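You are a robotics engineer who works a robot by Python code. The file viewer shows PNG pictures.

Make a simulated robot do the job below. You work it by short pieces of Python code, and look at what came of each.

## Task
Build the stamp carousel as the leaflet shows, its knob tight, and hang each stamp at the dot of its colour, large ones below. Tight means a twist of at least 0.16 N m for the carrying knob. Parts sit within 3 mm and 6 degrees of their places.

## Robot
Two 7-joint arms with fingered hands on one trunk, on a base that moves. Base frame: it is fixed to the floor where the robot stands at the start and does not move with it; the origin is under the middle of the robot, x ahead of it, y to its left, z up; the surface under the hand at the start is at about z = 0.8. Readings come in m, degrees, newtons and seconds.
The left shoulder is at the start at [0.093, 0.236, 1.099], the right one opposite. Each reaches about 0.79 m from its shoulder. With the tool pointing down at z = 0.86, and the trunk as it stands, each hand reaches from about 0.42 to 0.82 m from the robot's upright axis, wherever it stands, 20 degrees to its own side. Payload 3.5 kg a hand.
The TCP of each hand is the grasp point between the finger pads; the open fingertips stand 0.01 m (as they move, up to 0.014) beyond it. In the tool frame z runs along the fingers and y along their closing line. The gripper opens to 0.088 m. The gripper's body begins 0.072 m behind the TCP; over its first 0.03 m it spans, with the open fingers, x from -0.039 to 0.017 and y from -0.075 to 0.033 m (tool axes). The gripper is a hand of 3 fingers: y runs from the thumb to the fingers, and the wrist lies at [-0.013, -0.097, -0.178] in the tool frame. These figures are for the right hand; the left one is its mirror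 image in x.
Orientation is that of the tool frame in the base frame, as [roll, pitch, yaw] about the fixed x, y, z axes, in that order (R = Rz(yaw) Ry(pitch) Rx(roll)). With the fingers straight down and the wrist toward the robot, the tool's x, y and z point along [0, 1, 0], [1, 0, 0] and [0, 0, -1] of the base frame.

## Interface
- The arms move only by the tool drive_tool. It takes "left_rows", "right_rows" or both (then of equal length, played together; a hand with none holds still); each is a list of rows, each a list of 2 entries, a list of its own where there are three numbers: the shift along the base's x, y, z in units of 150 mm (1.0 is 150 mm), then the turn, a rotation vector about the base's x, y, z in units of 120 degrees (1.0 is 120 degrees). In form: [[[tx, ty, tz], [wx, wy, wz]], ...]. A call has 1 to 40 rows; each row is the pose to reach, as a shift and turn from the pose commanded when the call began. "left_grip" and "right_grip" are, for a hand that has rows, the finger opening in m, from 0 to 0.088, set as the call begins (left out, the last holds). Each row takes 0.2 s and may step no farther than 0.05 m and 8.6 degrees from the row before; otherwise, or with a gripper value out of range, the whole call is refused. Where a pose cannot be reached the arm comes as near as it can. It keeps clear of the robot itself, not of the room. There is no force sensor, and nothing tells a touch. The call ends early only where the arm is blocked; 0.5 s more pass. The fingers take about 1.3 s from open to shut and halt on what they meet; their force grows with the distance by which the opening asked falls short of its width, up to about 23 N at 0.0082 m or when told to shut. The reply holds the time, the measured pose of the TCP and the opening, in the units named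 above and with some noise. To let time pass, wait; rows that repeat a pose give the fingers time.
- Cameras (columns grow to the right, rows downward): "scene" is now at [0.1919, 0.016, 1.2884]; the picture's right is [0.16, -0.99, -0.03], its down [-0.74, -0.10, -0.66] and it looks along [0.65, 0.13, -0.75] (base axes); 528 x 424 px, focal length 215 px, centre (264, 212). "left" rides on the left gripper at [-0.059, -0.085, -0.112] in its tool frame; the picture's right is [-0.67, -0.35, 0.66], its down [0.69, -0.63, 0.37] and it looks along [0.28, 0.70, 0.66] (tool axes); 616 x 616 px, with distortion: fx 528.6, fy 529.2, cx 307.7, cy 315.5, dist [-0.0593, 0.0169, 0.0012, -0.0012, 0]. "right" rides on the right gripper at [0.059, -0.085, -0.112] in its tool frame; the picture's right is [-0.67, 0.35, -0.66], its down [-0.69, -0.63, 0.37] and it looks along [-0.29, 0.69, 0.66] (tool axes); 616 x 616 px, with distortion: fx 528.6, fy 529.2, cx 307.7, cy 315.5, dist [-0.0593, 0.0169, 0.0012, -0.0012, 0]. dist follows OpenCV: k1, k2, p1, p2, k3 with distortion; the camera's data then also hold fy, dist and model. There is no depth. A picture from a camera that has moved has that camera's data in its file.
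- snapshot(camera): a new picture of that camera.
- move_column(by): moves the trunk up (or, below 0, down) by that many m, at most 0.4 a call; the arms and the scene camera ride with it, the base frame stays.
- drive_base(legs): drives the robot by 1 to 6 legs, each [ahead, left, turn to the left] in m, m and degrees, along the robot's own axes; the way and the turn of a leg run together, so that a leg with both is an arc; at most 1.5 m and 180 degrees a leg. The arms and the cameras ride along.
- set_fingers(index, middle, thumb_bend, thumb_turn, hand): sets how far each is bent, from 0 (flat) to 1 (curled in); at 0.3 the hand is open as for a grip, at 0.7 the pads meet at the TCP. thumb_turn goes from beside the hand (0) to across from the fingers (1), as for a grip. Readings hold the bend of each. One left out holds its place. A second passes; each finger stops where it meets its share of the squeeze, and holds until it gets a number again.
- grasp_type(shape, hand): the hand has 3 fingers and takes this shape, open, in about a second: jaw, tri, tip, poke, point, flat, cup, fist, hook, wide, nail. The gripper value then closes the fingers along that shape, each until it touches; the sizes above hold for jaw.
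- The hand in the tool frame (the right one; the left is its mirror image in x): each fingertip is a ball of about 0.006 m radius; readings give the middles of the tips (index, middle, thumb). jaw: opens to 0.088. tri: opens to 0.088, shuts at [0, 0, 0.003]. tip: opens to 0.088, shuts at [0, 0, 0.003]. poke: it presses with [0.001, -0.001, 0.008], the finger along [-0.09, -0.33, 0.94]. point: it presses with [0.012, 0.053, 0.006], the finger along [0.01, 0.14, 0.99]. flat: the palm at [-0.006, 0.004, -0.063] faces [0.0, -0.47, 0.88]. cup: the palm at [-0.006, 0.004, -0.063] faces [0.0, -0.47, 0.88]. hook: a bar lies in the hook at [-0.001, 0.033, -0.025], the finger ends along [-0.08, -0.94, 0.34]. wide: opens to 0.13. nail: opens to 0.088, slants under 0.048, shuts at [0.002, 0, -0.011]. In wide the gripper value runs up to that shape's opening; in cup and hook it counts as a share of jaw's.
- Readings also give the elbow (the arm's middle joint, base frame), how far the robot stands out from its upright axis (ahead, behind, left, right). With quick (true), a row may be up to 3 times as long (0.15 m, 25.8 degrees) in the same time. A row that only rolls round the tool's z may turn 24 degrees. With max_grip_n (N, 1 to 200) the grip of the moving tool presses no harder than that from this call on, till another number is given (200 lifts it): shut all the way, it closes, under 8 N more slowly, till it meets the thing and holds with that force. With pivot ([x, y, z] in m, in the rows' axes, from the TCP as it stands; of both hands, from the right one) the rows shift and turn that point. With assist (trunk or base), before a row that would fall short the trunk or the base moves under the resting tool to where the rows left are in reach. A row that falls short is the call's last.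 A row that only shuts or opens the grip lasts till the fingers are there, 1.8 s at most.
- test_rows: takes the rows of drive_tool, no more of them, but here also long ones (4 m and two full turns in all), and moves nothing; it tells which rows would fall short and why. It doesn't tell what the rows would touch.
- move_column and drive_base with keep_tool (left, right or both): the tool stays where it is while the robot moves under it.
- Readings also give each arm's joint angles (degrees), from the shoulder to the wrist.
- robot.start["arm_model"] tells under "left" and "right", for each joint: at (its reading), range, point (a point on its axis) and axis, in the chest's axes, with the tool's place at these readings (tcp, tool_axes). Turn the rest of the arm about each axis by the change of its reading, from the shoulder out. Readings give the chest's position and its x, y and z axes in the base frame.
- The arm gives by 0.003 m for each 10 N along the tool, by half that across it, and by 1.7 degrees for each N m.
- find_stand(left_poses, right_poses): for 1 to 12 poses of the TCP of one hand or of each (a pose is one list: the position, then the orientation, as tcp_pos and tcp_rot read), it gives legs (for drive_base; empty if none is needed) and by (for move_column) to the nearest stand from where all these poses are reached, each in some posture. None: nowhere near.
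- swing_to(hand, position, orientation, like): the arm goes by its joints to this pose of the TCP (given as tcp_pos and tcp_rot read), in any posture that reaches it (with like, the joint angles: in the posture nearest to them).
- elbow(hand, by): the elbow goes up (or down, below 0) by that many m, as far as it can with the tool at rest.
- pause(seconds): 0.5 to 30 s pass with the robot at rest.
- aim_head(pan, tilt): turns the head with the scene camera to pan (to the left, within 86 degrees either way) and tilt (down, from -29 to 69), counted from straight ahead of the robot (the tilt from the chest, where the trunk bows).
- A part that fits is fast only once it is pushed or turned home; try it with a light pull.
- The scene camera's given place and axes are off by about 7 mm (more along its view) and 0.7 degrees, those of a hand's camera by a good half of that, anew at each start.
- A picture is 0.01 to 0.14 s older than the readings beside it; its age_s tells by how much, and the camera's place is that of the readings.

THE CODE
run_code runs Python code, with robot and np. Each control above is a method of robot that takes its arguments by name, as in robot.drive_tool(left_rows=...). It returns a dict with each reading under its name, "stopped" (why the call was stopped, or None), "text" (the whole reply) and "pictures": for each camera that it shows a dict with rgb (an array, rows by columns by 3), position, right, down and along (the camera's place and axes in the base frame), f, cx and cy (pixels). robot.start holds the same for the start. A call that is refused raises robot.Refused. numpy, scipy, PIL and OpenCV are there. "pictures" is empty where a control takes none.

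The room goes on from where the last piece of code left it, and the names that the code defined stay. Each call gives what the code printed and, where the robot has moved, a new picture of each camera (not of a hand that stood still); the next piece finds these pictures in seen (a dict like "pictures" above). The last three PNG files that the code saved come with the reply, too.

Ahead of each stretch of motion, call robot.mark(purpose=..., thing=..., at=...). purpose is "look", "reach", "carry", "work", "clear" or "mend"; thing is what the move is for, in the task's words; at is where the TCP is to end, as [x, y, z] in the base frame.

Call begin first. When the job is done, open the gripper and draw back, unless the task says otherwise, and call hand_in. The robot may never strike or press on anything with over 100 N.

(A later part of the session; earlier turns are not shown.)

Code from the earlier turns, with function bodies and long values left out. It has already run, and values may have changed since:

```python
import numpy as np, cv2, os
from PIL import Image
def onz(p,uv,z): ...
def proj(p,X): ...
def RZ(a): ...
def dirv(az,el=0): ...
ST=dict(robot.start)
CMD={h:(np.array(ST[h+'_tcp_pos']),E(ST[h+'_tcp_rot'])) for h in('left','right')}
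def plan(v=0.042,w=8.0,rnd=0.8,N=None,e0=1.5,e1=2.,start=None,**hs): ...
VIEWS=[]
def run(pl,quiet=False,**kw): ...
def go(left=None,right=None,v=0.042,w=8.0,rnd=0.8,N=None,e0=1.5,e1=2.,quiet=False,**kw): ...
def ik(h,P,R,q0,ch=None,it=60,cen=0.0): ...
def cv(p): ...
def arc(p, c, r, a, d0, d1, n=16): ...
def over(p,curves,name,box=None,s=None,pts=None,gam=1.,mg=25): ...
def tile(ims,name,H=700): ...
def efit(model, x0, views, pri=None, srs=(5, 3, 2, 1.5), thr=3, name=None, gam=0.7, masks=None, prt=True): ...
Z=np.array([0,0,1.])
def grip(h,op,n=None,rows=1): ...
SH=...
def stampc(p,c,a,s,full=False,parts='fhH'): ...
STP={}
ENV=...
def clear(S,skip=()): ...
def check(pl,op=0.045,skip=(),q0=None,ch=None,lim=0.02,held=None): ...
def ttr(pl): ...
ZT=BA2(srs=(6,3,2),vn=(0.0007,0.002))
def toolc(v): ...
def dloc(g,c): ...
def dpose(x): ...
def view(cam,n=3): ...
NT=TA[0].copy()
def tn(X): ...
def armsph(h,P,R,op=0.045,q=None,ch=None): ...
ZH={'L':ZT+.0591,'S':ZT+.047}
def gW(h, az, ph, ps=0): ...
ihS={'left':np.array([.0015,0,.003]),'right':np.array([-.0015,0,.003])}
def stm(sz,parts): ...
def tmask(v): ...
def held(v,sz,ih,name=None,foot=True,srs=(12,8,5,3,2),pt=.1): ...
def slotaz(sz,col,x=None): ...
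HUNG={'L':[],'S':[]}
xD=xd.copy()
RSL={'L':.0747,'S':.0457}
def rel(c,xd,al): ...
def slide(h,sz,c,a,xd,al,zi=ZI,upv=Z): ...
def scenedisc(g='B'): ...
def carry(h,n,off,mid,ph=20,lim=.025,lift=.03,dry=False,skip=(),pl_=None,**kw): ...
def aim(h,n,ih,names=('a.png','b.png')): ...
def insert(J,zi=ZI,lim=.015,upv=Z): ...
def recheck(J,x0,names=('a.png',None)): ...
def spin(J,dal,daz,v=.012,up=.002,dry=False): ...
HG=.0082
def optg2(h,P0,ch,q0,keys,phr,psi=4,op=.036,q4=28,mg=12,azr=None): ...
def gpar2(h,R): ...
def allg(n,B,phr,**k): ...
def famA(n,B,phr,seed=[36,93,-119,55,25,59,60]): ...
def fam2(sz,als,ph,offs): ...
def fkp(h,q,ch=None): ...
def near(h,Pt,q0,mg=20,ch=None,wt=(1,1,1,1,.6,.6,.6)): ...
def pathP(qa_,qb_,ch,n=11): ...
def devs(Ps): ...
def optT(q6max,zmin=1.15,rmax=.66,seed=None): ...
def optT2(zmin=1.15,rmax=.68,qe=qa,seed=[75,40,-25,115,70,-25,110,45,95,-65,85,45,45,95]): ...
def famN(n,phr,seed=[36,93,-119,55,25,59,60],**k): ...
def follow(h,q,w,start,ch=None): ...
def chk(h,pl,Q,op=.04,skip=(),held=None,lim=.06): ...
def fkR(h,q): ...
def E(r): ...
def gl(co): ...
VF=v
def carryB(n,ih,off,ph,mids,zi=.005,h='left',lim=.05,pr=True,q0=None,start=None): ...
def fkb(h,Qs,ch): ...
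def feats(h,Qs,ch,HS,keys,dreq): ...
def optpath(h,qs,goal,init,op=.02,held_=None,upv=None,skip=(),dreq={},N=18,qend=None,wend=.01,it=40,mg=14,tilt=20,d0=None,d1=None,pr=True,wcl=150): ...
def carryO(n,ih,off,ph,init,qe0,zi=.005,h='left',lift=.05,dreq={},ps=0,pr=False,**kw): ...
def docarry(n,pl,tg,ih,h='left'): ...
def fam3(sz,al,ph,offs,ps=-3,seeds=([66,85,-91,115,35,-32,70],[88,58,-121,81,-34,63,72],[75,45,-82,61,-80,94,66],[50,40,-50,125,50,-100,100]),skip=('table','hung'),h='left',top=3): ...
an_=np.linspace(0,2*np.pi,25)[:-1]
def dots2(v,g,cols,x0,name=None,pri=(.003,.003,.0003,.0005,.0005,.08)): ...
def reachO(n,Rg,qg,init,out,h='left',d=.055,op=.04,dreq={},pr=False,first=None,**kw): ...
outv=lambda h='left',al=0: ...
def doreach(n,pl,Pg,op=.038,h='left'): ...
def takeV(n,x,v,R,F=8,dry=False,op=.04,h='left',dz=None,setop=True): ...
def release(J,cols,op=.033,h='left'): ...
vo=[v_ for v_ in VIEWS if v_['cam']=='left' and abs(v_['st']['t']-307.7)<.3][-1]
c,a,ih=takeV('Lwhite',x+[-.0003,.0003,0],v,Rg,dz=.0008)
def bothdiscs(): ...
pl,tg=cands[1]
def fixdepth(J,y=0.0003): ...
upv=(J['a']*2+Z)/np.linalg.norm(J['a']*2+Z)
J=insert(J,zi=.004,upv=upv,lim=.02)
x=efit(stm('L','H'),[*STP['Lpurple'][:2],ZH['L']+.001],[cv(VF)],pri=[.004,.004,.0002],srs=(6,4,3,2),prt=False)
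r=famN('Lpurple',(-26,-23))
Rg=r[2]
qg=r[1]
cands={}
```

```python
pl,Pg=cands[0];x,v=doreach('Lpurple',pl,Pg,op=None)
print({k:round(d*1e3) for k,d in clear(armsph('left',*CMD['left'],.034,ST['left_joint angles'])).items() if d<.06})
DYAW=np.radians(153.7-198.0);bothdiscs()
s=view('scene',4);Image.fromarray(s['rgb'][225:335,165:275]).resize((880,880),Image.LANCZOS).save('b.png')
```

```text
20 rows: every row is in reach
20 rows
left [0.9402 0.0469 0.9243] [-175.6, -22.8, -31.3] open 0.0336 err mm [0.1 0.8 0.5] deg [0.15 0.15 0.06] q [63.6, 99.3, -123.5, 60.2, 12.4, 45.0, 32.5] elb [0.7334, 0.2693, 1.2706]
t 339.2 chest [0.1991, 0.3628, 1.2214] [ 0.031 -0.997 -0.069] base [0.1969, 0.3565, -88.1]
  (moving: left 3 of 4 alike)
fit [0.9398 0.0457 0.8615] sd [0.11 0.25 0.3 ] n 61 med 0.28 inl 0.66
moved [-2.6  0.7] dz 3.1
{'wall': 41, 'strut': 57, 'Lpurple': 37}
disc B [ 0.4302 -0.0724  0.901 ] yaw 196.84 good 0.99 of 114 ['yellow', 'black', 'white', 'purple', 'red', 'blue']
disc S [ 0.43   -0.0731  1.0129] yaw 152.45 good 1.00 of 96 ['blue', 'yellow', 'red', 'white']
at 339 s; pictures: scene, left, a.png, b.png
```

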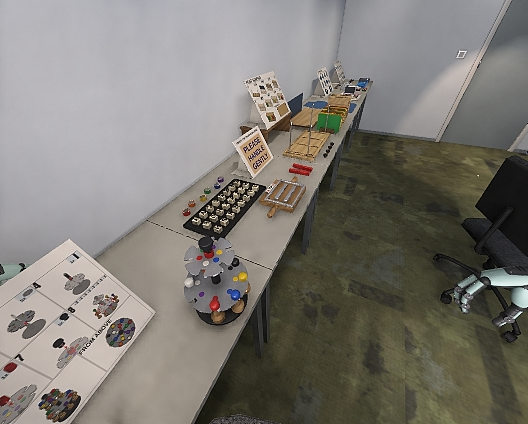

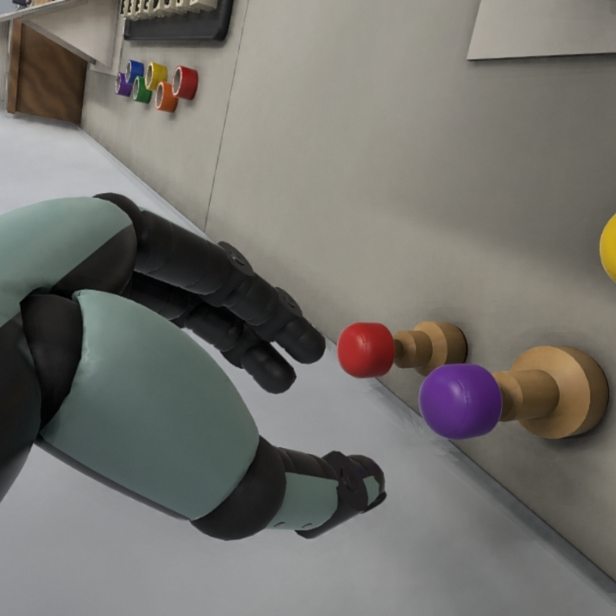

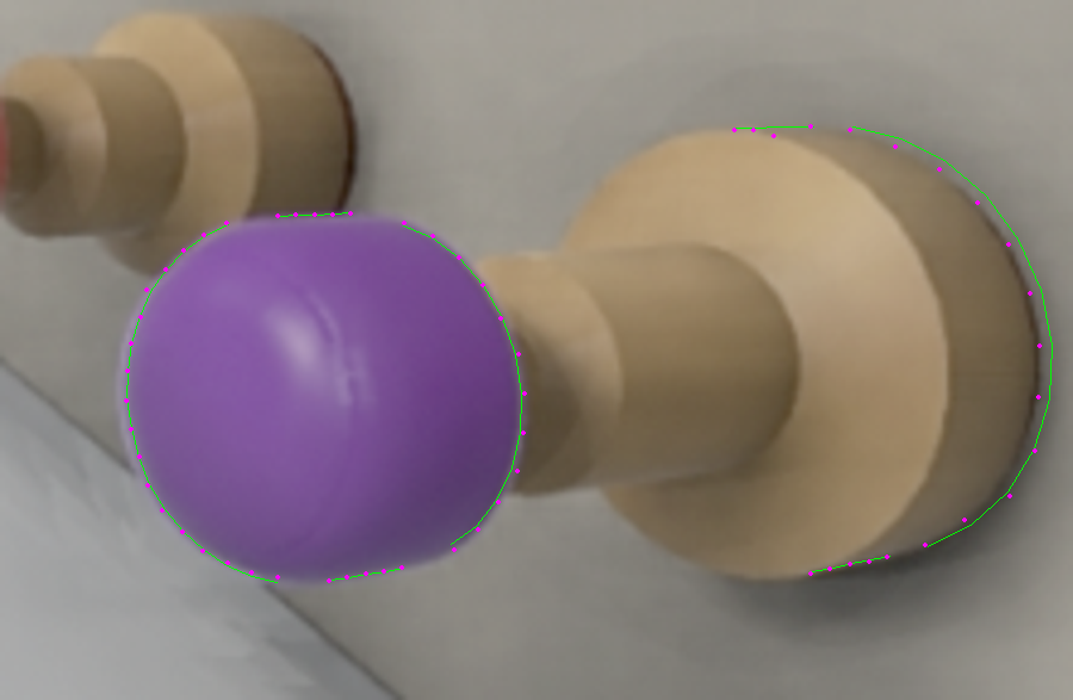

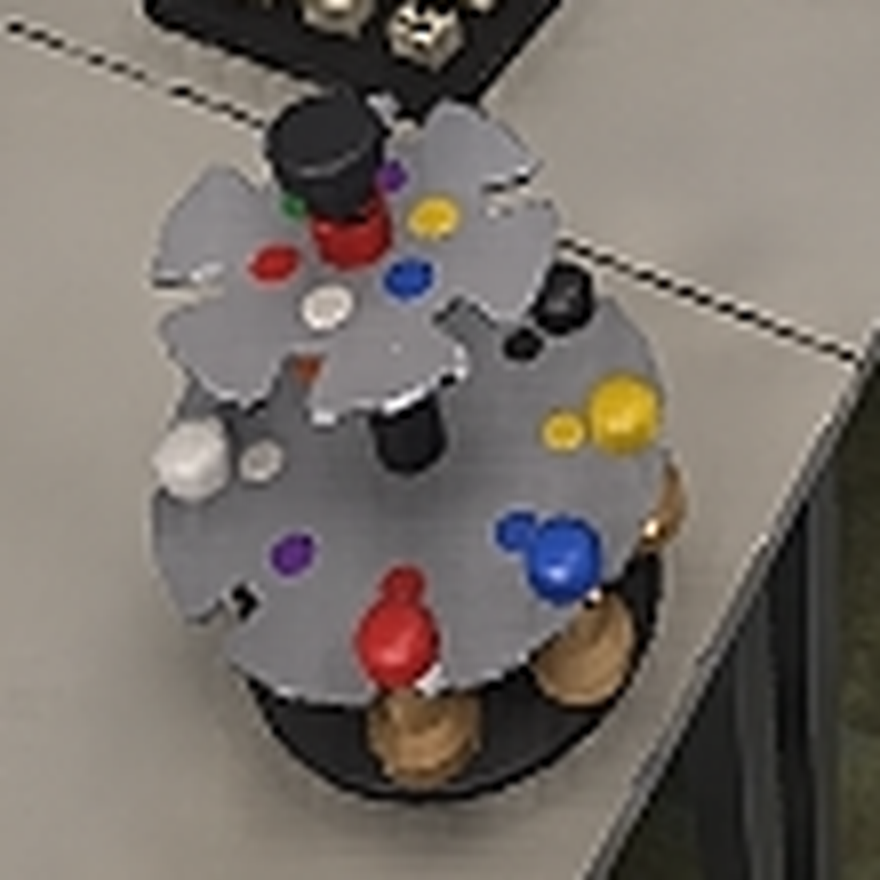

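```python
c,a,ih=takeV('Lpurple',np.array([.9406,.0454,0]),v,Rg,dz=.0005,op=.038)
cands={}
for k_,(off,init,qe0) in enumerate(((92,[[80,103,-130,62,8,52,38],[95,102,-125,72,-15,48,50],[92,92,-120,98,-35,38,45]],[87,84,-118,114,-45,36,44]),(92,[[70,112,-120,68,8,55,38],[70,112,-100,85,-20,55,50],[55,100,-75,108,-55,52,55]],[48,83,-67,113,-74,52,58]))):
    print('---',k_);cands[k_]=carryO('Lpurple',ih,off,-23,init,qe0,zi=.006,dreq={'leaf':.06},pr=True,tilt=14)
```

```text
5 rows, margin [109.  49.  26.  50. 142. 118. 141.] end [  48.   91. -114.   52.   22.   46.   25.] {'wall': (41, 4), 'leaf': (33, 4), 'strut': (38, 4), 'Sred': (26, 4), 'Syellow': (49, 4)}
5 rows: every row is in reach
5 rows
left [0.9417 0.0483 0.8685] [-175.7, -22.8, -31.3] open 0.0364 err mm [ 0.6 -0.5  0.3] deg [0.07 0.19 0.02] q [50.9, 90.7, -119.2, 52.6, 24.6, 47.2, 23.4] elb [0.7313, 0.2492, 1.2262]
t 340.6 chest [0.199, 0.3629, 1.2214] [ 0.031 -0.997 -0.069] base [0.1969, 0.3565, -88.1]
t 341.9 opening 0.0215 [[-0.0046, 0.0178, 0.0032], [0.0092, 0.0167, 0.0025], [0.0006, -0.0145, 0.0014]] None
held: head bottom [0.9424 0.0449 0.8602] tilt [-1.3 -0.4] in tool [-0.5  1.3  8.2] axis [22. -3.]
--- 0
cost 4.90 null 0.00 logman -9.1 len 0.68 t 1s
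[  61.   98. -122.   59.   14.   45.   31.] [0.941 0.049 0.918] [-120.  -23.   -4.]
[  72.  106. -121.   62.   -5.   54.   36.] [0.932 0.04  0.991] [-127.  -24.   -1.]
[  80.  108. -116.   63.  -18.   59.   41.] [ 0.9   -0.003  1.037] [-134.  -25.    1.]
[  86.  106. -112.   66.  -28.   62.   45.] [ 0.854 -0.051  1.071] [-143.  -26.    3.]
[  91.  104. -109.   72.  -36.   63.   49.] [ 0.794 -0.086  1.09 ] [-152.  -26.    3.]
[  94.  103. -108.   81.  -41.   63.   52.] [ 0.727 -0.094  1.089] [-161.  -26.    1.]
[  95.  105. -109.   94.  -46.   60.   52.] [ 0.664 -0.072  1.066] [-172.  -24.   -0.]
[  93.  105. -111.  106.  -49.   56.   51.] [ 0.61  -0.032  1.025] [178. -21.  -2.]
[  89.  103. -114.  115.  -51.   49.   47.] [0.561 0.011 0.975] [166. -20.  -3.]
[  84.   93. -115.  121.  -51.   38.   45.] [0.489 0.033 0.931] [154. -22.  -3.]
21 rows, margin [ 74.  39.  24.  24. 114. 101. 120.] end [  84.   89. -116.  119.  -48.   36.   43.] {'wall': (34, 0), 'base': (28, 20), 'Sred': (36, 0), 'discB': (12, 20), 'hung': (39, 20)}
err 0.0002 tilt 7.0
  with centring: 21 rows, margin [ 85.  39.  28.  23. 107. 101. 119.] end [  71.   91. -101.  119.  -57.   40.   49.] {'discB': (12, 20)}
  slide: 6 rows, margin [ 85.  58.  31.  26. 116. 128. 127.] end [  85.   84. -115.  114.  -47.   36.   45.] {'discB': (2, 4), 'discS': (11, 5), 'hung': (14, 5)}
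--- 1
cost 5.30 null 0.03 logman -9.1 len 0.69 t 1s
[  61.   98. -122.   59.   14.   45.   31.] [0.941 0.049 0.918] [-120.  -23.   -4.]
[  71.  111. -118.   70.    1.   45.   35.] [0.929 0.041 1.001] [-123.  -28.    1.]
[  76.  117. -108.   78.  -12.   42.   45.] [0.891 0.002 1.056] [-128.  -32.    5.]
[ 77. 116. -99.  85. -25.  39.  57.] [ 0.836 -0.049  1.091] [-135.  -34.    6.]
[ 79. 113. -93.  93. -36.  37.  67.] [ 0.766 -0.086  1.107] [-143.  -35.    5.]
[ 79. 113. -91. 102. -43.  37.  70.] [ 0.698 -0.083  1.095] [-152.  -34.    3.]
[ 78. 113. -92. 111. -47.  38.  68.] [ 0.644 -0.055  1.06 ] [-163.  -31.   -1.]
[ 75. 111. -95. 117. -51.  40.  62.] [ 0.599 -0.016  1.015] [-176.  -27.   -5.]
[ 72. 106. -97. 121. -55.  42.  55.] [0.554 0.02  0.969] [169. -23.  -5.]
[ 70.  95. -98. 122. -58.  42.  49.] [0.489 0.033 0.931] [154. -22.  -3.]
22 rows, margin [ 89.  30.  25.  22. 107. 117. 102.] end [  71.   91. -101.  119.  -57.   40.   49.] {'wall': (34, 0), 'base': (28, 21), 'Sred': (36, 0), 'discB': (12, 21), 'hung': (39, 21)}
err 0.0002 tilt 15.0
  with centring: 22 rows, margin [ 98.  30.  28.  22. 102. 118. 103.] end [ 61.  91. -89. 119. -62.  43.  52.] {'discB': (12, 21)}
  slide: 6 rows, margin [ 97.  57.  46.  25. 107. 124. 121.] end [  73.   86. -100.  115.  -57.   40.   51.] {'discB': (2, 4), 'discS': (11, 5), 'hung': (14, 5)}
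at 342 s; pictures: scene, left, a.png
```

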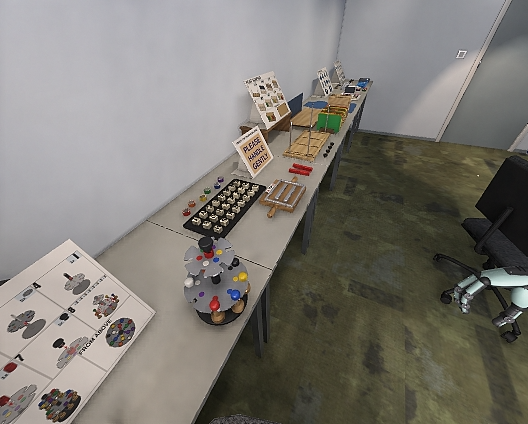

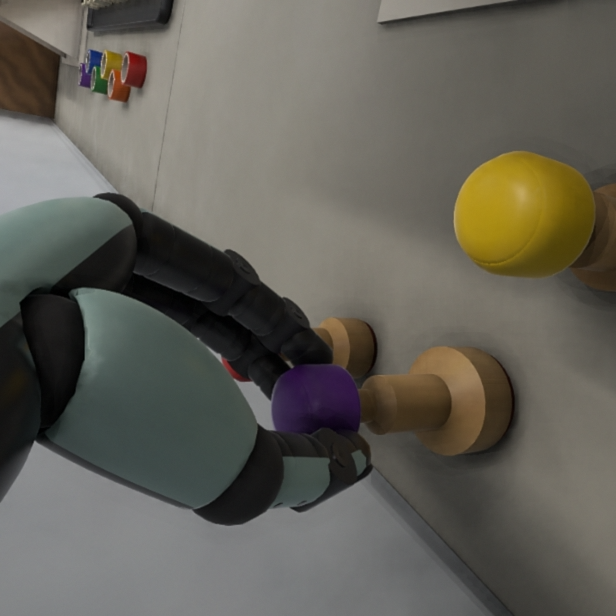

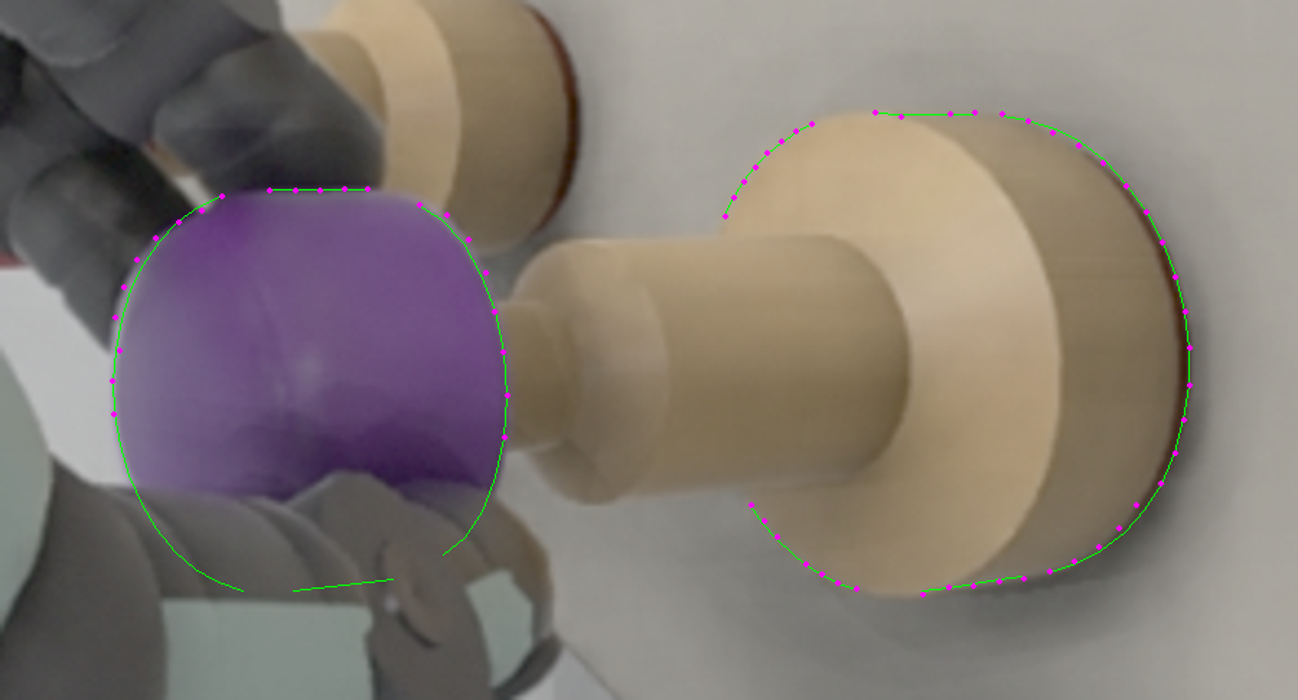

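```python
pl,tg=cands[0];J=docarry('Lpurple',pl,tg,ih)
```

```text
21 rows: every row is in reach
21 rows
left [0.4867 0.0247 0.914 ] [-176.9, -21.7, -117.4] open 0.0201 err mm [ 2.3  0.6 -0.9] deg [ 0.32  0.01 -0.05] q [81.1, 91.7, -112.1, 120.4, -52.1, 37.5, 45.6] elb [0.7187, 0.2141, 1.2761]
t 347.2 chest [0.1989, 0.3609, 1.2161] [ 0.031 -0.997 -0.074] base [0.1969, 0.3565, -88.1]
held: head bottom [0.4818 0.0238 0.9062] tilt [0.1 3.6] in tool [0.  1.1 8.4] axis [18.5 -1.4]
disc B [ 0.4024 -0.0914  0.8859] yaw 195.42 good 0.50 of 32 ['white', 'purple']
al 420.4 radial 139.3 tang -12.2 up 20.3
at 347 s; pictures: scene, left, a.png, b.png
```

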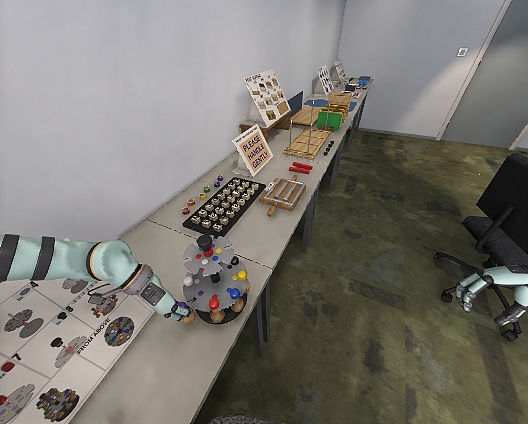

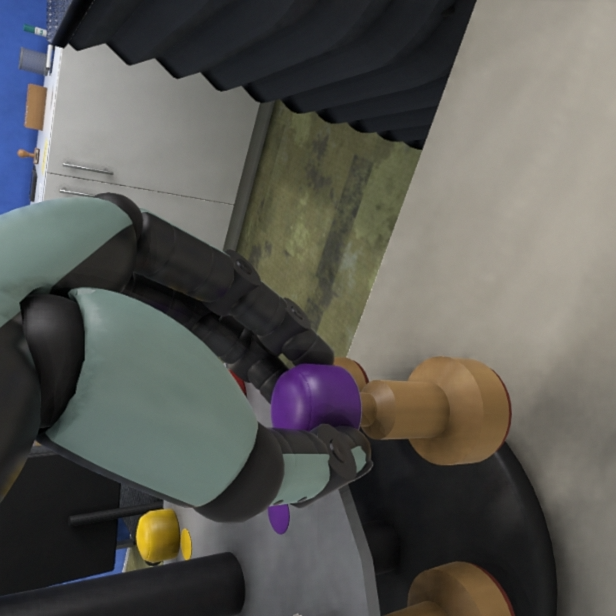

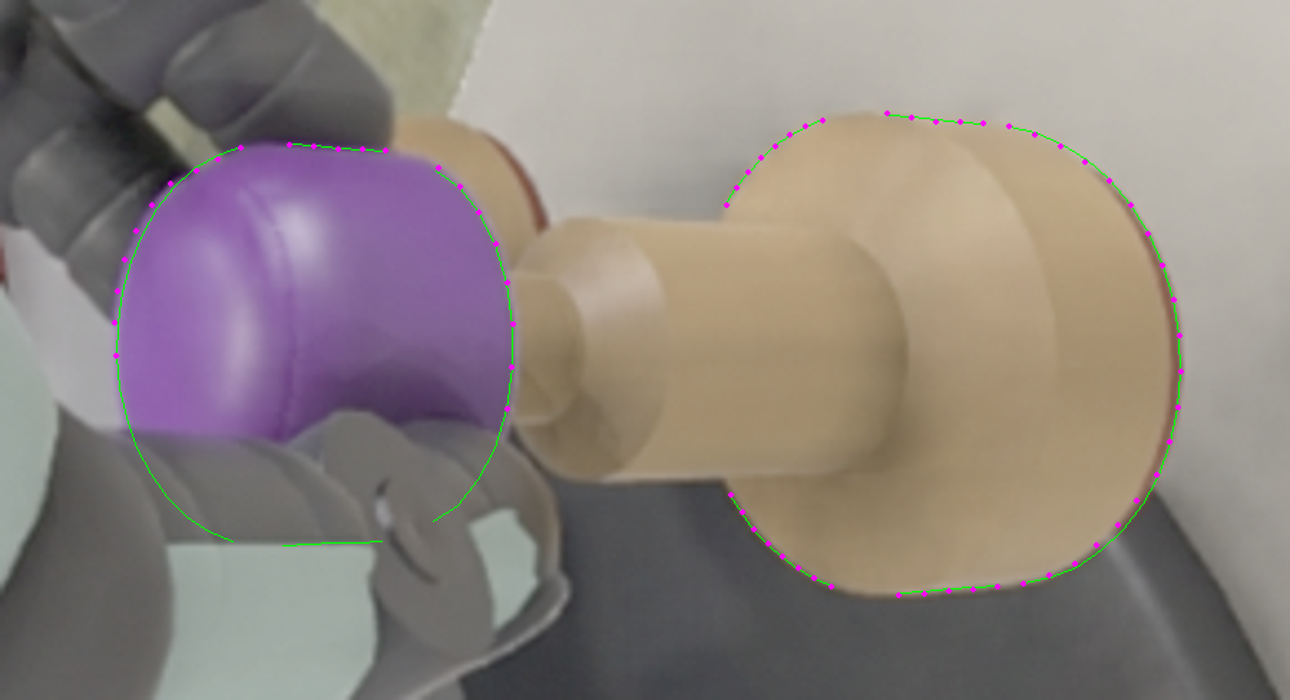

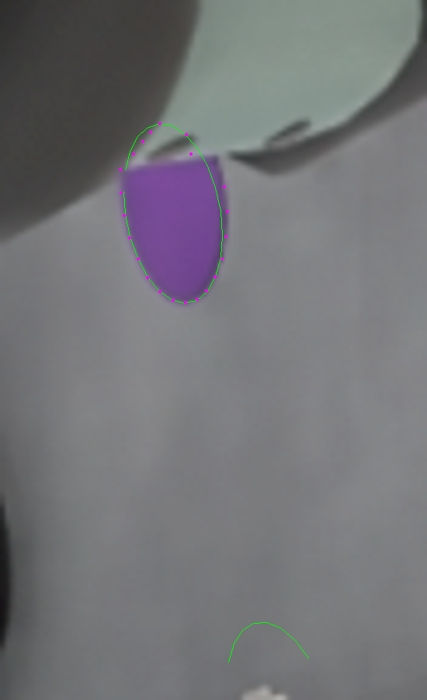

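```python
bothdiscs();v=J['v'];p=cv(v)
def dotc(x,g,c,r=.00745):
    t,R=dpose(x);return t+R.apply(dloc(g,c)+r*np.c_[np.cos(an_),np.sin(an_),0*an_])
x0=xD.copy();x0[:3]=[.4303,-.0727,.901];x0[3:5]=0
cs=[dotc(x0,'B',c) for c in('purple','yellow','white')]
tile([over(p,cs+[arc(p,x0[:3],.011,Z,-90,90,20)],None,gam=.6,mg=60)],'a.png')
rel(J['c'],x0,slotaz('L','purple',x0))
```

```text
disc B [ 0.4302 -0.0722  0.901 ] yaw 196.78 good 0.97 of 115 ['yellow', 'black', 'white', 'purple', 'red', 'blue']
disc S [ 0.4301 -0.0733  1.0129] yaw 151.99 good 1.00 of 101 ['blue', 'yellow', 'purple', 'red', 'white']
al 421.8 radial 109.3 tang 0.3 up 5.2
at 347 s; pictures: a.png
```

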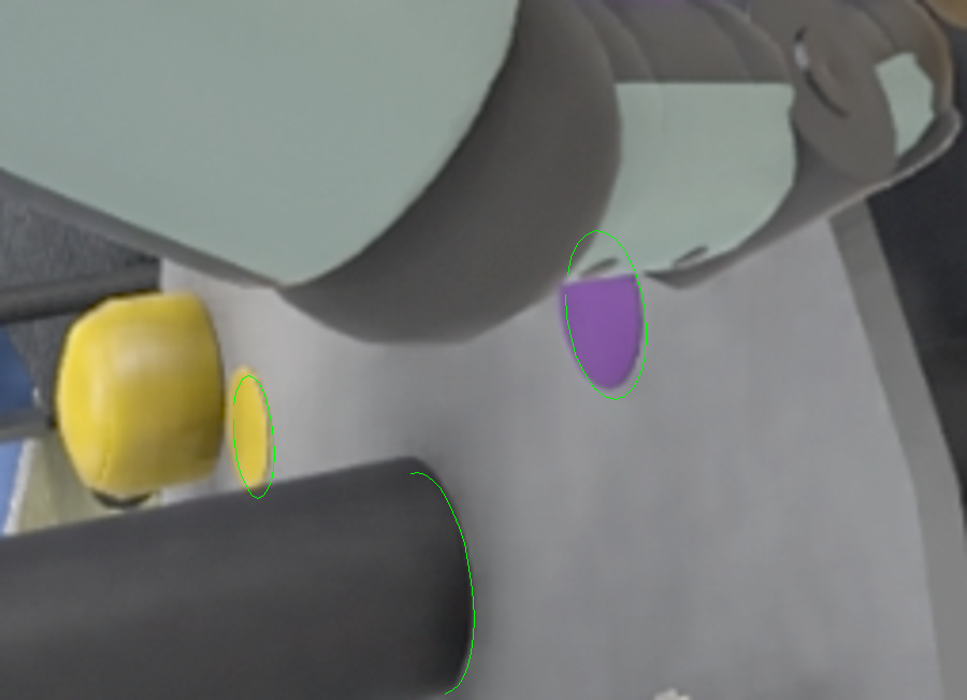

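```python
def dotsvis(v,g,cols,x0,keepf,name=None,pri=(.0012,.0012,.001,.0003,.0003,.006),srs=(6,4,2)):
    p=cv(v);x0=np.array(x0,float);x0[3:5]=0;runs=[]
    for c in cols:
        ok=keepf(c,proj(p,dotc(x0,g,c)))
        if ok.all(): runs.append((c,np.arange(24)));continue
        s_=np.argmin(ok);cur=[]
        for i in list((np.arange(24)+s_)%24)+[s_]:
            if ok[i]: cur.append(i)
            else:
                if len(cur)>=4: runs.append((c,np.array(cur)))
                cur=[]
    return efit(lambda x,k,p:[dotc(x,g,c)[i] for c,i in runs],x0,[p],pri=pri,srs=srs,name=name,gam=.6)
xd=dotsvis(v,'B',['purple','yellow'],x0,lambda c,uv:uv[:,1]>512,'b.png');al=slotaz('L','purple',xd);rel(J['c'],xd,al)
J['xd']=xd;J['al']=al;h='left'
upv=J['a'];w=slide(h,'L',J['c'],J['a'],xd,al,.005,upv);pl=plan(left=w,v=.009,rnd=.3);check(pl,op=.02,lim=.02)
if ttr(pl) and abs((J['c']-xd[:3])@dirv(al+90))<.004:
    run(pl);v=view('left');c,a,ih=held(v,'L',J['ih'],'a.png');rel(c,xd,al)
```

```text
fit [ 0.431  -0.0709  0.9025 -0.      0.      3.4313] sd [0.48 0.37 0.27 0.3  0.31 1.89] n 37 med 0.17 inl 0.95
al 421.6 radial 107.4 tang 0.4 up 3.8
left 6 rows ikerr 0.0001 margin [ 95.  56.  42.  25. 100. 119. 116.] end [ 63.  87. -86. 116. -64.  45.  56.] {'discB': (3, 3), 'discS': (12, 5)}
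6 rows: every row is in reach
6 rows
left [ 0.4698 -0.0056  0.9156] [-176.6, -21.8, -117.5] open 0.0186 err mm [ 0.6 -0.8 -0.5] deg [ 0.11 -0.19 -0.04] q [82.4, 86.3, -110.4, 116.3, -51.5, 37.6, 48.6] elb [0.7073, 0.1863, 1.271]
t 348.8 chest [0.199, 0.3609, 1.2161] [ 0.031 -0.997 -0.074] base [0.1969, 0.3565, -88.1]
held: head bottom [ 0.4683 -0.0078  0.9115] tilt [2.5 3.5] in tool [-1.2 -1.4  5.8] axis [17.6 -3.9]
al 421.6 radial 73.3 tang -2.8 up 9.0
at 349 s; pictures: scene, left, b.png, a.png
```

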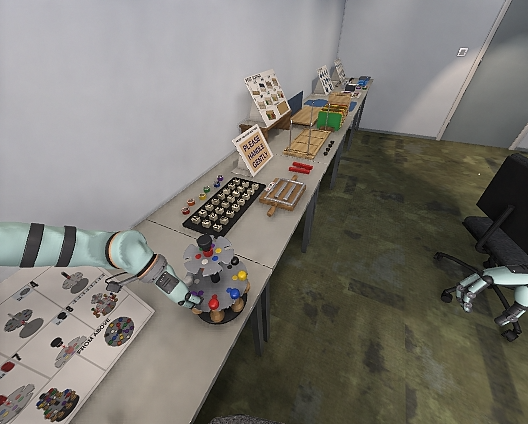

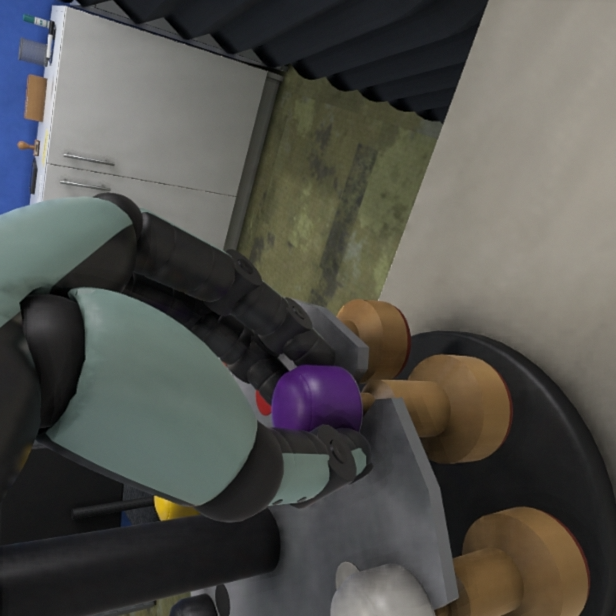

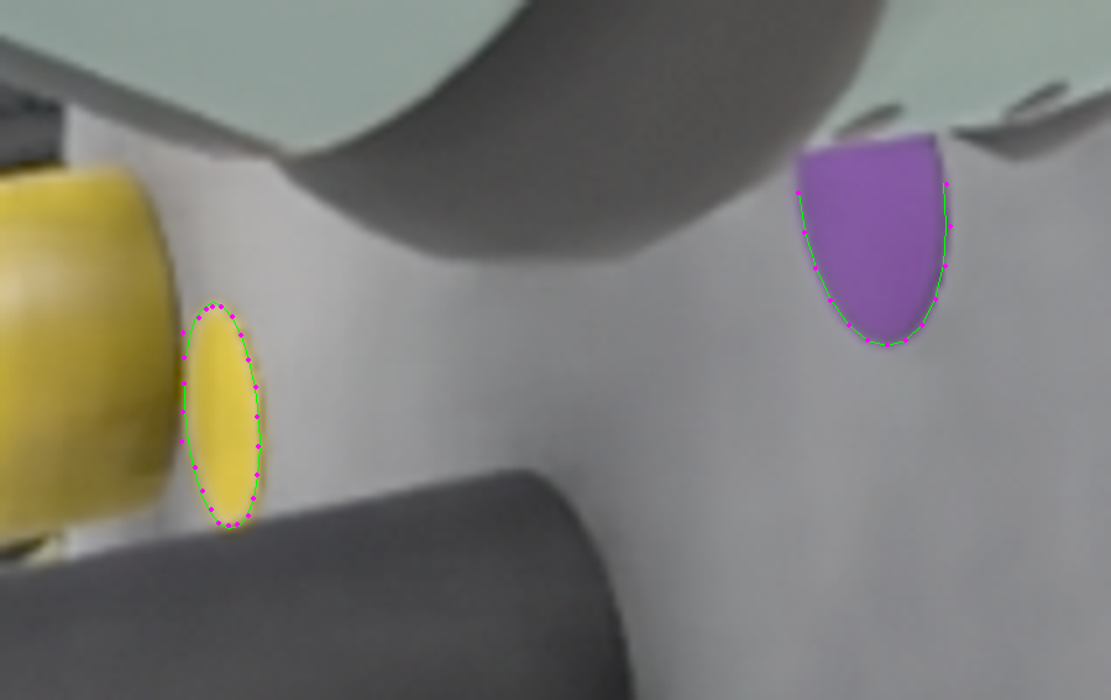

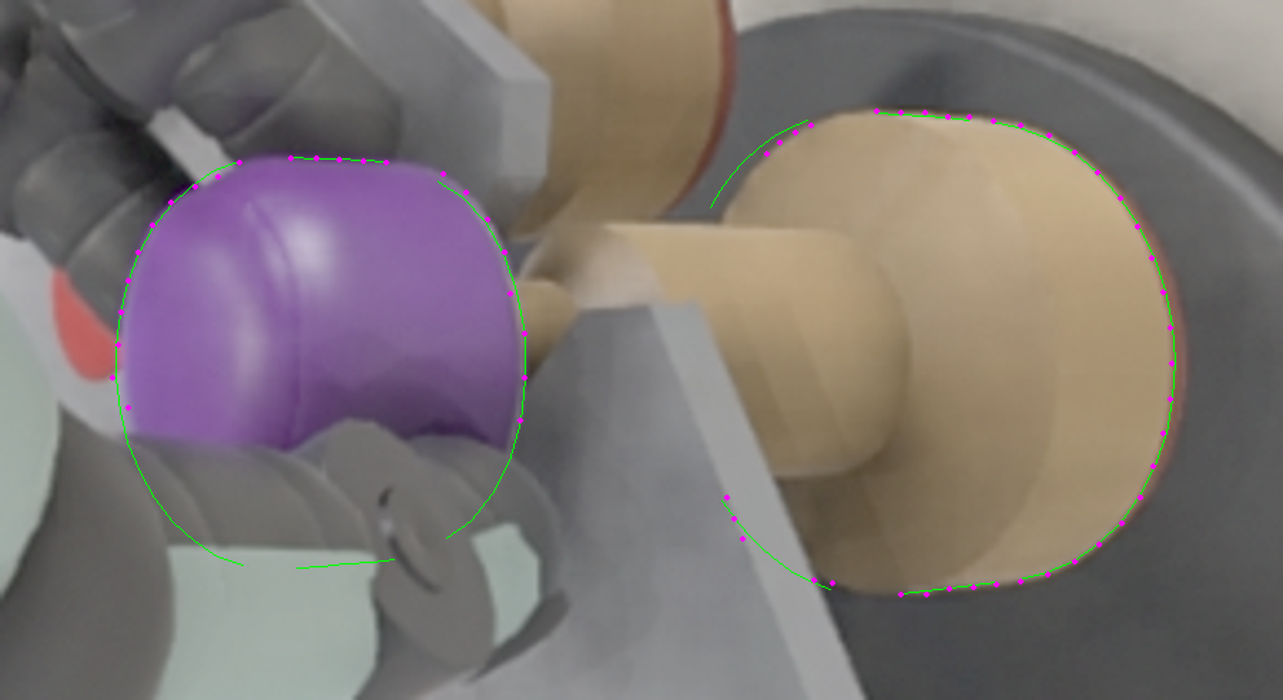

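```python
t_,R_=toolc(v);c=t_+R_.apply(J['ih'][0]);rel(c,xd,al);bothdiscs();d=c-xd[:3]
if abs(d@dirv(al)-RSL['L'])<.003:
    mv=dirv(al)*(RSL['L']-d@dirv(al))+Z*(.004-d[2]);print(mv)
    if np.linalg.norm(mv)>.0012: go(left=[(CMD['left'][0]+mv,CMD['left'][1])],N=2,quiet=True)
    robot.mark(purpose='clear',thing='large purple stamp',at=[float(a) for a in CMD['left'][0]+dirv(al)*.022+Z*.028])
    grip('left',.032);HUNG['L'].append('purple');v=view('left')
    x=efit(lambda x,k,p:stampc(p,np.array(x[:3])-Z*SH['L'][6],Z,SH['L'],False,'fH'),xd[:3]+dirv(al)*RSL['L'],[cv(v)],pri=[.003,.003,.0003],srs=(10,7,4,2),name='a.png',gam=.5,masks=[tmask(v)],prt=False);rel(x,xd,al);bothdiscs()
```

```text
al 421.6 radial 71.1 tang -0.5 up 6.9
disc B [ 0.4302 -0.0723  0.901 ] yaw 196.46 good 0.98 of 110 ['yellow', 'black', 'white', 'purple', 'red', 'blue']
disc S [ 0.4302 -0.0733  1.0129] yaw 151.97 good 1.00 of 101 ['blue', 'yellow', 'purple', 'red', 'white']
at 349 s; pictures: none, as the robot has not moved
```

```python
mv=dirv(al)*.0008-Z*.002
go(left=[(CMD['left'][0]+mv,CMD['left'][1])],N=2,quiet=True)
robot.mark(purpose='clear',thing='large purple stamp',at=[float(a) for a in CMD['left'][0]+dirv(al)*.022+Z*.028])
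grip('left',.032);HUNG['L'].append('purple');v=view('left')
x=efit(lambda x,k,p:stampc(p,np.array(x[:3])-Z*SH['L'][6],Z,SH['L'],False,'fH'),xd[:3]+dirv(al)*RSL['L'],[cv(v)],pri=[.003,.003,.0003],srs=(10,7,4,2),name='a.png',gam=.5,masks=[tmask(v)],prt=False);rel(x,xd,al);bothdiscs()
```

```text
t 350.5 opening 0.0332 [[-0.0053, 0.0248, 0.0035], [0.0102, 0.0226, 0.0036], [0.0002, -0.0233, 0.0031]] None
  (moving: left 1 of 3 alike)
al 421.6 radial 72.1 tang 0.5 up -0.2
disc B [ 0.4303 -0.0721  0.901 ] yaw 198.78 good 0.98 of 102 ['yellow', 'black', 'white', 'purple', 'red', 'blue']
disc S [ 0.4299 -0.0731  1.0129] yaw 153.82 good 1.00 of 96 ['blue', 'yellow', 'red', 'white']
at 351 s; pictures: scene, left, a.png
```

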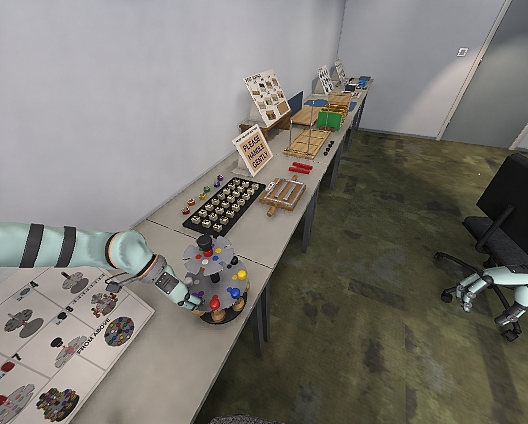

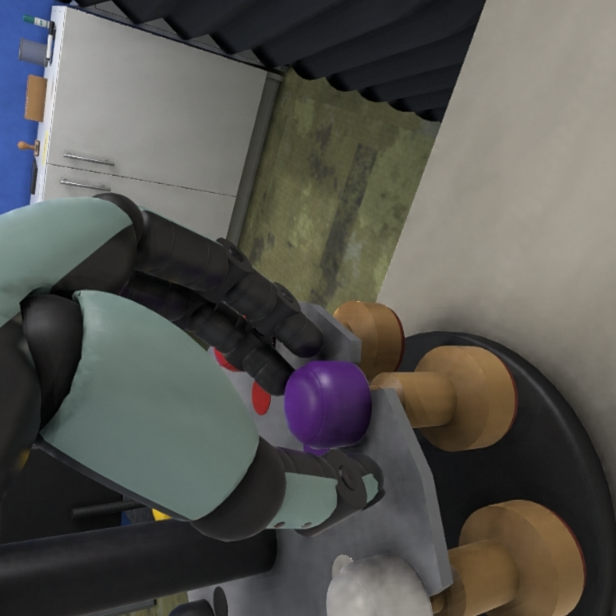

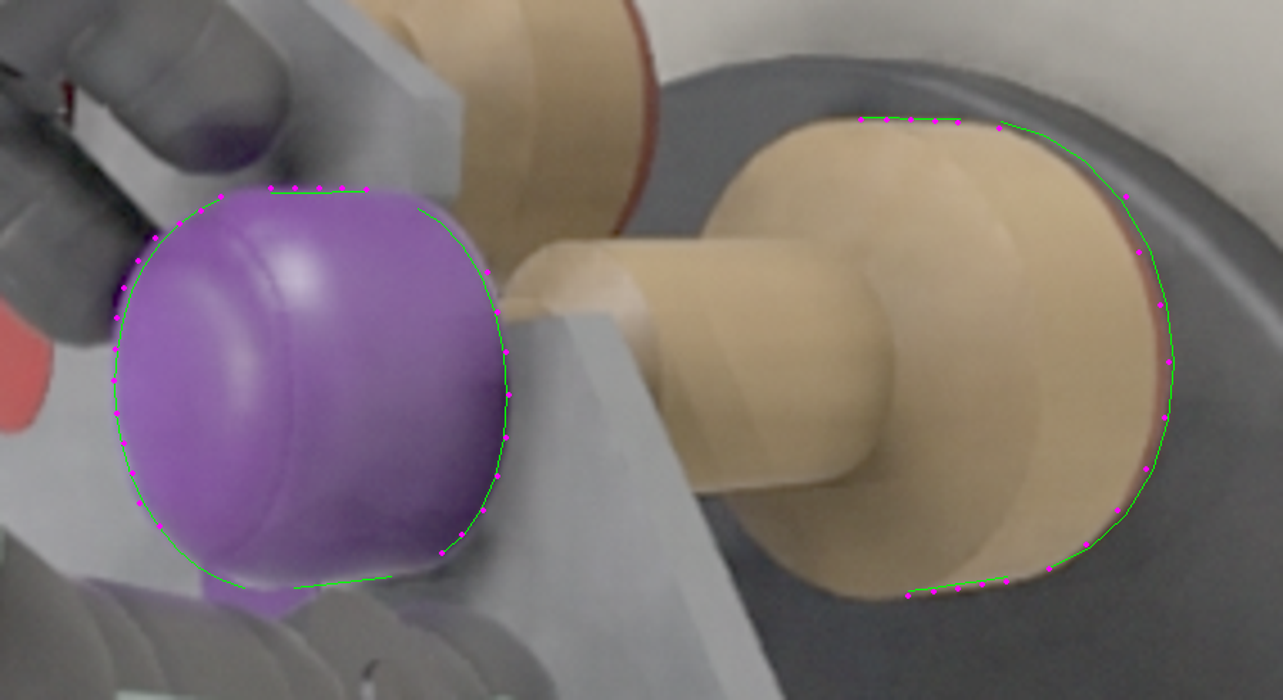

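```python
sd=([66,85,-91,115,35,-32,70],[88,88,-121,110,-40,40,40],[75,65,-82,71,-80,94,66],[60,90,-90,90,0,70,-30],[50,100,-70,110,30,30,100])
print('red');fam3('S',34,-10,[75,90,105],seeds=sd);fam3('S',34,5,[-105,-90,-75],seeds=sd)
print('green');fam3('S',-26,5,[-105,-90,-75],seeds=sd);fam3('S',-26,-8,[90],seeds=sd)
print('yellow');fam3('S',-146,5,[-90,-75],seeds=sd);fam3('S',-146,-8,[75,90],seeds=sd)
print('purple');fam3('S',-86,5,[-90,-75],seeds=sd);fam3('S',-86,-8,[90],seeds=sd)
for n,phrs in(('Sred',((-14,-6),(-4,4))),('Sgreen',((4,12),)),('Syellow',((4,12),(-12,-4)))):
  for phr in phrs:
    r=famN(n,phr);print(n,round(r[0]*1e3),r[1].round(0),gpar2('left',r[2]).round(0),r[3])
```

```text
red
  al 34 az 109 hand 23: [107, 69, -118, 94, -64, 96, 8](138) [70, 69, -62, 94, -101, 124, 13](121)
  al 34 az 124 hand 22: [107, 73, -118, 97, -58, 87, 23](145) [67, 72, -60, 97, -92, 111, 31](116)
  al 34 az 139 hand 16: [108, 77, -119, 101, -53, 76, 38](152) [65, 77, -60, 101, -84, 98, 48](116)
  al 34 az -71 hand 16: [32, 60, -19, 135, 90, -127, 117](52)
  al 34 az -56 hand 23: 
  al 34 az -41 hand 20: [126, 68, -133, 133, 87, -79, 163](148)
green
  al -26 az -131 hand 16: [109, 84, -119, 112, 125, -33, -3](159) [68, 86, -68, 112, 114, -54, 12](124) [37, 67, -21, 111, -122, 86, 154](67)
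  al -26 az -116 hand 23: [106, 86, -114, 118, 98, -35, 35](155) [63, 86, -61, 117, 98, -57, 39](118)
  al -26 az -101 hand 20: [31, 55, -11, 120, 91, -106, 65](59) [110, 85, -118, 122, 80, -40, 69](151) [65, 86, -64, 122, 87, -62, 66](122)
  al -26 az 64 hand 22: [107, 53, -117, 79, -91, 119, -38](133)
yellow
  al -146 az -236 hand 23: [107, 48, -116, 76, -61, 100, 31](134) [76, 47, -60, 76, -115, 134, 32](101)
  al -146 az -221 hand 20: [107, 52, -117, 79, -53, 90, 45](131) [77, 53, -65, 80, -98, 116, 54](110)
  al -146 az -71 hand 23: [67, 53, -56, 120, 98, -135, 134](100) [122, 54, -123, 120, 90, -75, 130](137)
  al -146 az -56 hand 22: [121, 49, -122, 116, 102, -83, 142](140) [80, 54, -70, 116, 107, -134, 154](116)
purple
  al -86 az -176 hand 23: [105, 67, -115, 89, -45, 63, 88](143) [68, 66, -58, 89, -89, 87, 101](129)
  al -86 az -161 hand 20: [109, 70, -120, 95, -43, 49, 106](141) [70, 71, -64, 95, -85, 72, 121](129)
  al -86 az 4 hand 22: [114, 44, -120, 89, -108, 108, -71](134)
Sred 20 [  66.   79. -135.   46.   20.   27.   89.] [-79. -11.  -4.] leaf
Sred 15 [  58.   80. -129.   41.   32.   36.   76.] [-80.  -4.   3.] wall
Sgreen 31 [  25.   93. -116.   46.   35.   62.   58.] [-77.   4.  -3.] wall
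Syellow 33 [  59.   90. -135.   54.   16.   63.   49.] [-108.    4.   -4.] leaf
Syellow 34 [  59.   90. -135.   53.   12.   67.   29.] [-126.   -4.   -4.] leaf
at 351 s; pictures: none, as the robot has not moved
```

```python
vp=[v_ for v_ in VIEWS if v_['cam']=='left' and abs(v_['st']['t']-339.2)<.3][-1];vw=[v_ for v_ in VIEWS if v_['cam']=='left' and abs(v_['st']['t']-323.6)<.3][-1]
for vv in(vp,vw,vo):
    x=efit(stm('S','H'),[*STP['Sred'][:2],ZH['S']+.0015],[cv(vv)],pri=[.004,.004,.0002],srs=(12,8,4,3,2),masks=[tmask(vv)],prt=False);print(x.round(4))
print([tn(onz(cv(vw),uv,ZT+.0015)).round(4) for uv in((275,2),(267,128),(258,245),(233,610))])
for phr in((-14,-6),(-16,-14)):
    r=famN('Sred',phr);Rg=r[2];qg=r[1];print(round(r[0]*1e3),r[1].round(0),gpar2('left',r[2]).round(0),r[3])
    S=armsph('left',*fkR('left',qg),.036,qg);print({k:[round((ENV[k](S[i,:3])-S[i,3]).min()*1e3) for i in(slice(0,22),slice(22,36),slice(36,None))] for k in('wall','leaf','strut')})
r=famN('Sred',(-14,-6));Rg=r[2];qg=r[1]
pl,Pg=reachO('Sred',Rg,qg,[[84,100,-115,115,-50,45,48],[92,104,-112,85,-38,55,60],[88,100,-120,64,-15,48,80]],outv('left',62),pr=True,op=.036,d=.05,dreq={'wall':.03})
```

```text
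[ 0.9376 -0.0218  0.8479]
[ 0.939  -0.0201  0.8479]
[ 0.9404 -0.0215  0.8464]
[array([ 0.9535, -0.344 ,  0.8009]), array([ 0.9529, -0.1296,  0.8009]), array([0.9541, 0.0001, 0.8009]), array([0.9553, 0.232 , 0.8009])]
20 [  66.   79. -135.   46.   20.   27.   89.] [-79. -11.  -4.] leaf
{'wall': [16, 10, 76], 'leaf': [177, 73, 20], 'strut': [133, 61, 28]}
20 [  65.   80. -134.   46.   23.   28.   76.] [-87. -14.  -4.] leaf
{'wall': [20, 19, 77], 'leaf': [176, 75, 19], 'strut': [136, 61, 29]}
cost 12.27 null 0.03 logman -9.2 len 0.64 t 1s
[  85.   92. -111.  121.  -53.   41.   49.] [0.479 0.016 0.942] [154. -22.  -3.]
[  88.  100. -110.  120.  -51.   47.   50.] [0.508 0.012 0.979] [161. -21.  -1.]
[  91.  105. -107.  111.  -47.   56.   48.] [ 0.57  -0.026  1.028] [171. -23.   0.]
[  92.  106. -105.   96.  -42.   62.   45.] [ 0.646 -0.07   1.071] [-177.  -27.    2.]
[  91.  105. -105.   82.  -35.   62.   43.] [ 0.723 -0.098  1.091] [-165.  -30.    4.]
[  86.  103. -107.   72.  -25.   58.   42.] [ 0.796 -0.098  1.077] [-151.  -31.    6.]
[  79.  101. -110.   64.  -16.   53.   43.] [ 0.859 -0.079  1.037] [-138.  -28.    5.]
[  72.   97. -114.   59.   -8.   45.   51.] [ 0.905 -0.052  0.983] [-124.  -24.    1.]
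[  70.   93. -120.   55.   -4.   36.   69.] [ 0.929 -0.029  0.933] [-107.  -19.   -3.]
[  75.   87. -134.   54.   -1.   25.  103.] [ 0.938 -0.023  0.907] [-79. -11.  -4.]
23 rows, margin [ 78.  41.  13.  23. 112. 102.  69.] end [  75.   87. -134.   54.   -1.   26.  103.] {'wall': (10, 22), 'Sred': (34, 22), 'discB': (6, 0), 'discS': (16, 0), 'hung': (2, 0)}
err 0.0001 want [  80.   85. -144.   53.   12.   26.   95.]
  with centring: 23 rows, margin [ 83.  41.  26.  23. 111. 102.  59.] end [  68.   89. -121.   54.  -16.   26.  113.] {'wall': (10, 22), 'discB': (6, 0), 'discS': (16, 0), 'hung': (2, 0)}
  down: 3 rows, margin [ 99.  61.  16.  44. 157. 138.  70.] end [  62.   81. -124.   46.    7.   26.   97.] {'wall': (10, 0), 'leaf': (20, 2), 'strut': (29, 2)}
at 351 s; pictures: none, as the robot has not moved
```

```python
ENV['wall']=lambda X:.954-X@NT
STP['Sred']=np.array([.9388,-.0212,ZT])
r=famN('Sred',(-20,-17));Rg=r[2];qg=r[1];print(round(r[0]*1e3),r[1].round(0),gpar2('left',r[2]).round(0),r[3])
for az in(-95,-102):
    R_=gW('left',az,-17,-4);P_=np.array([*STP['Sred'][:2],ZH['S']+HG])-R_.apply(ihS['left']);q_=ik('left',P_,R_,qg)[0]
    S=armsph('left',P_,R_,.036,q_);print(az,q_.round(0),{k:[round((ENV[k](S[i,:3])-S[i,3]).min()*1e3) for i in(slice(0,22),slice(22,36),slice(36,None))] for k in('wall','leaf','strut')})
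Rg=gW('left',-97,-17,-4);qg=ik('left',np.array([*STP['Sred'][:2],ZH['S']+HG])-Rg.apply(ihS['left']),Rg,qg)[0]
pl,Pg=reachO('Sred',Rg,qg,[[84,100,-115,115,-50,45,48],[92,104,-112,85,-38,55,60],[88,100,-120,64,-15,48,70]],outv('left',62),pr=True,op=.036,d=.05,dreq={'wall':.03})
```

```text
19 [  65.   80. -135.   47.   30.   31.   61.] [-95. -17.  -4.] leaf
-95 [  65.   80. -135.   47.   30.   31.   61.] {'wall': [22, 26, 75], 'leaf': [174, 75, 19], 'strut': [133, 61, 29]}
-102 [  62.   79. -133.   42.   27.   39.   55.] {'wall': [25, 26, 66], 'leaf': [176, 85, 19], 'strut': [132, 70, 29]}
cost 4.39 null 0.02 logman -9.2 len 0.67 t 1s
[  85.   92. -111.  121.  -53.   41.   49.] [0.479 0.016 0.942] [154. -22.  -3.]
[  88.  104. -109.  122.  -50.   50.   46.] [0.516 0.021 0.993] [160. -23.  -0.]
[  92.  112. -105.  112.  -47.   62.   41.] [ 0.589 -0.008  1.057] [170. -27.   1.]
[  95.  115. -103.   97.  -43.   69.   38.] [ 0.67  -0.039  1.113] [-179.  -32.    3.]
[  95.  115. -105.   86.  -35.   68.   37.] [ 0.739 -0.054  1.135] [-166.  -36.    7.]
[  92.  114. -110.   78.  -24.   62.   36.] [ 0.803 -0.053  1.118] [-153.  -36.   11.]
[  88.  111. -117.   72.  -11.   56.   36.] [ 0.857 -0.043  1.076] [-140.  -32.   11.]
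[  82.  105. -122.   65.    1.   49.   39.] [ 0.9   -0.031  1.022] [-126.  -26.    9.]
[  76.   97. -127.   59.    8.   41.   51.] [ 0.927 -0.023  0.964] [-112.  -21.    3.]
[  74.   88. -134.   54.   12.   30.   70.] [ 0.936 -0.021  0.907] [-97. -17.  -4.]
21 rows, margin [ 75.  32.  13.  22. 112.  95. 102.] end [  74.   88. -134.   54.   12.   30.   70.] {'wall': (23, 20), 'Sred': (33, 20), 'discB': (6, 0), 'discS': (16, 0), 'hung': (2, 0)}
err 0.0 want [  78.   86. -143.   54.   21.   32.   65.]
  with centring: 21 rows, margin [ 81.  32.  27.  22. 111.  95.  93.] end [  67.   90. -120.   54.   -2.   29.   79.] {'wall': (23, 20), 'discB': (6, 0), 'discS': (16, 0), 'hung': (2, 0)}
  down: 3 rows, margin [100.  61.  15.  44. 144. 133. 104.] end [  61.   81. -126.   46.   20.   31.   64.] {'wall': (23, 0), 'leaf': (19, 2), 'strut': (30, 2)}
at 351 s; pictures: none, as the robot has not moved
```

```python
x,v=doreach('Sred',pl,Pg,op=None)
print({k:round(d*1e3) for k,d in clear(armsph('left',*CMD['left'],.034,ST['left_joint angles'])).items() if d<.06})
bothdiscs()
s=view('scene',4);Image.fromarray(s['rgb'][225:335,165:275]).resize((880,880),Image.LANCZOS).save('b.png')
```

```text
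21 rows: every row is in reach
21 rows
left [ 0.9355 -0.0216  0.9052] [-175.9, -17.2, -8.5] open 0.0309 err mm [-1.  -0.5 -1.8] deg [-0.11 -0.23 -0.3 ] q [70.4, 89.2, -127.9, 55.0, 7.4, 29.0, 72.6] elb [0.7226, 0.2154, 1.2542]
t 355.8 chest [0.1983, 0.3619, 1.2205] [ 0.031 -0.997 -0.07 ] base [0.1969, 0.3565, -88.1]
fit [ 0.9395 -0.0211  0.8471] sd [0.18 0.19 0.39] n 60 med 0.37 inl 0.67
moved [0.7 0.1] dz 0.7
{'wall': 23, 'leaf': 57, 'strut': 46, 'Sred': 33}
disc B [ 0.4304 -0.0725  0.901 ] yaw 198.39 good 0.96 of 108 ['yellow', 'black', 'white', 'purple', 'red', 'blue']
disc S [ 0.4303 -0.0733  1.0129] yaw 153.85 good 0.99 of 96 ['blue', 'yellow', 'red', 'white']
at 356 s; pictures: scene, left, a.png, b.png
```

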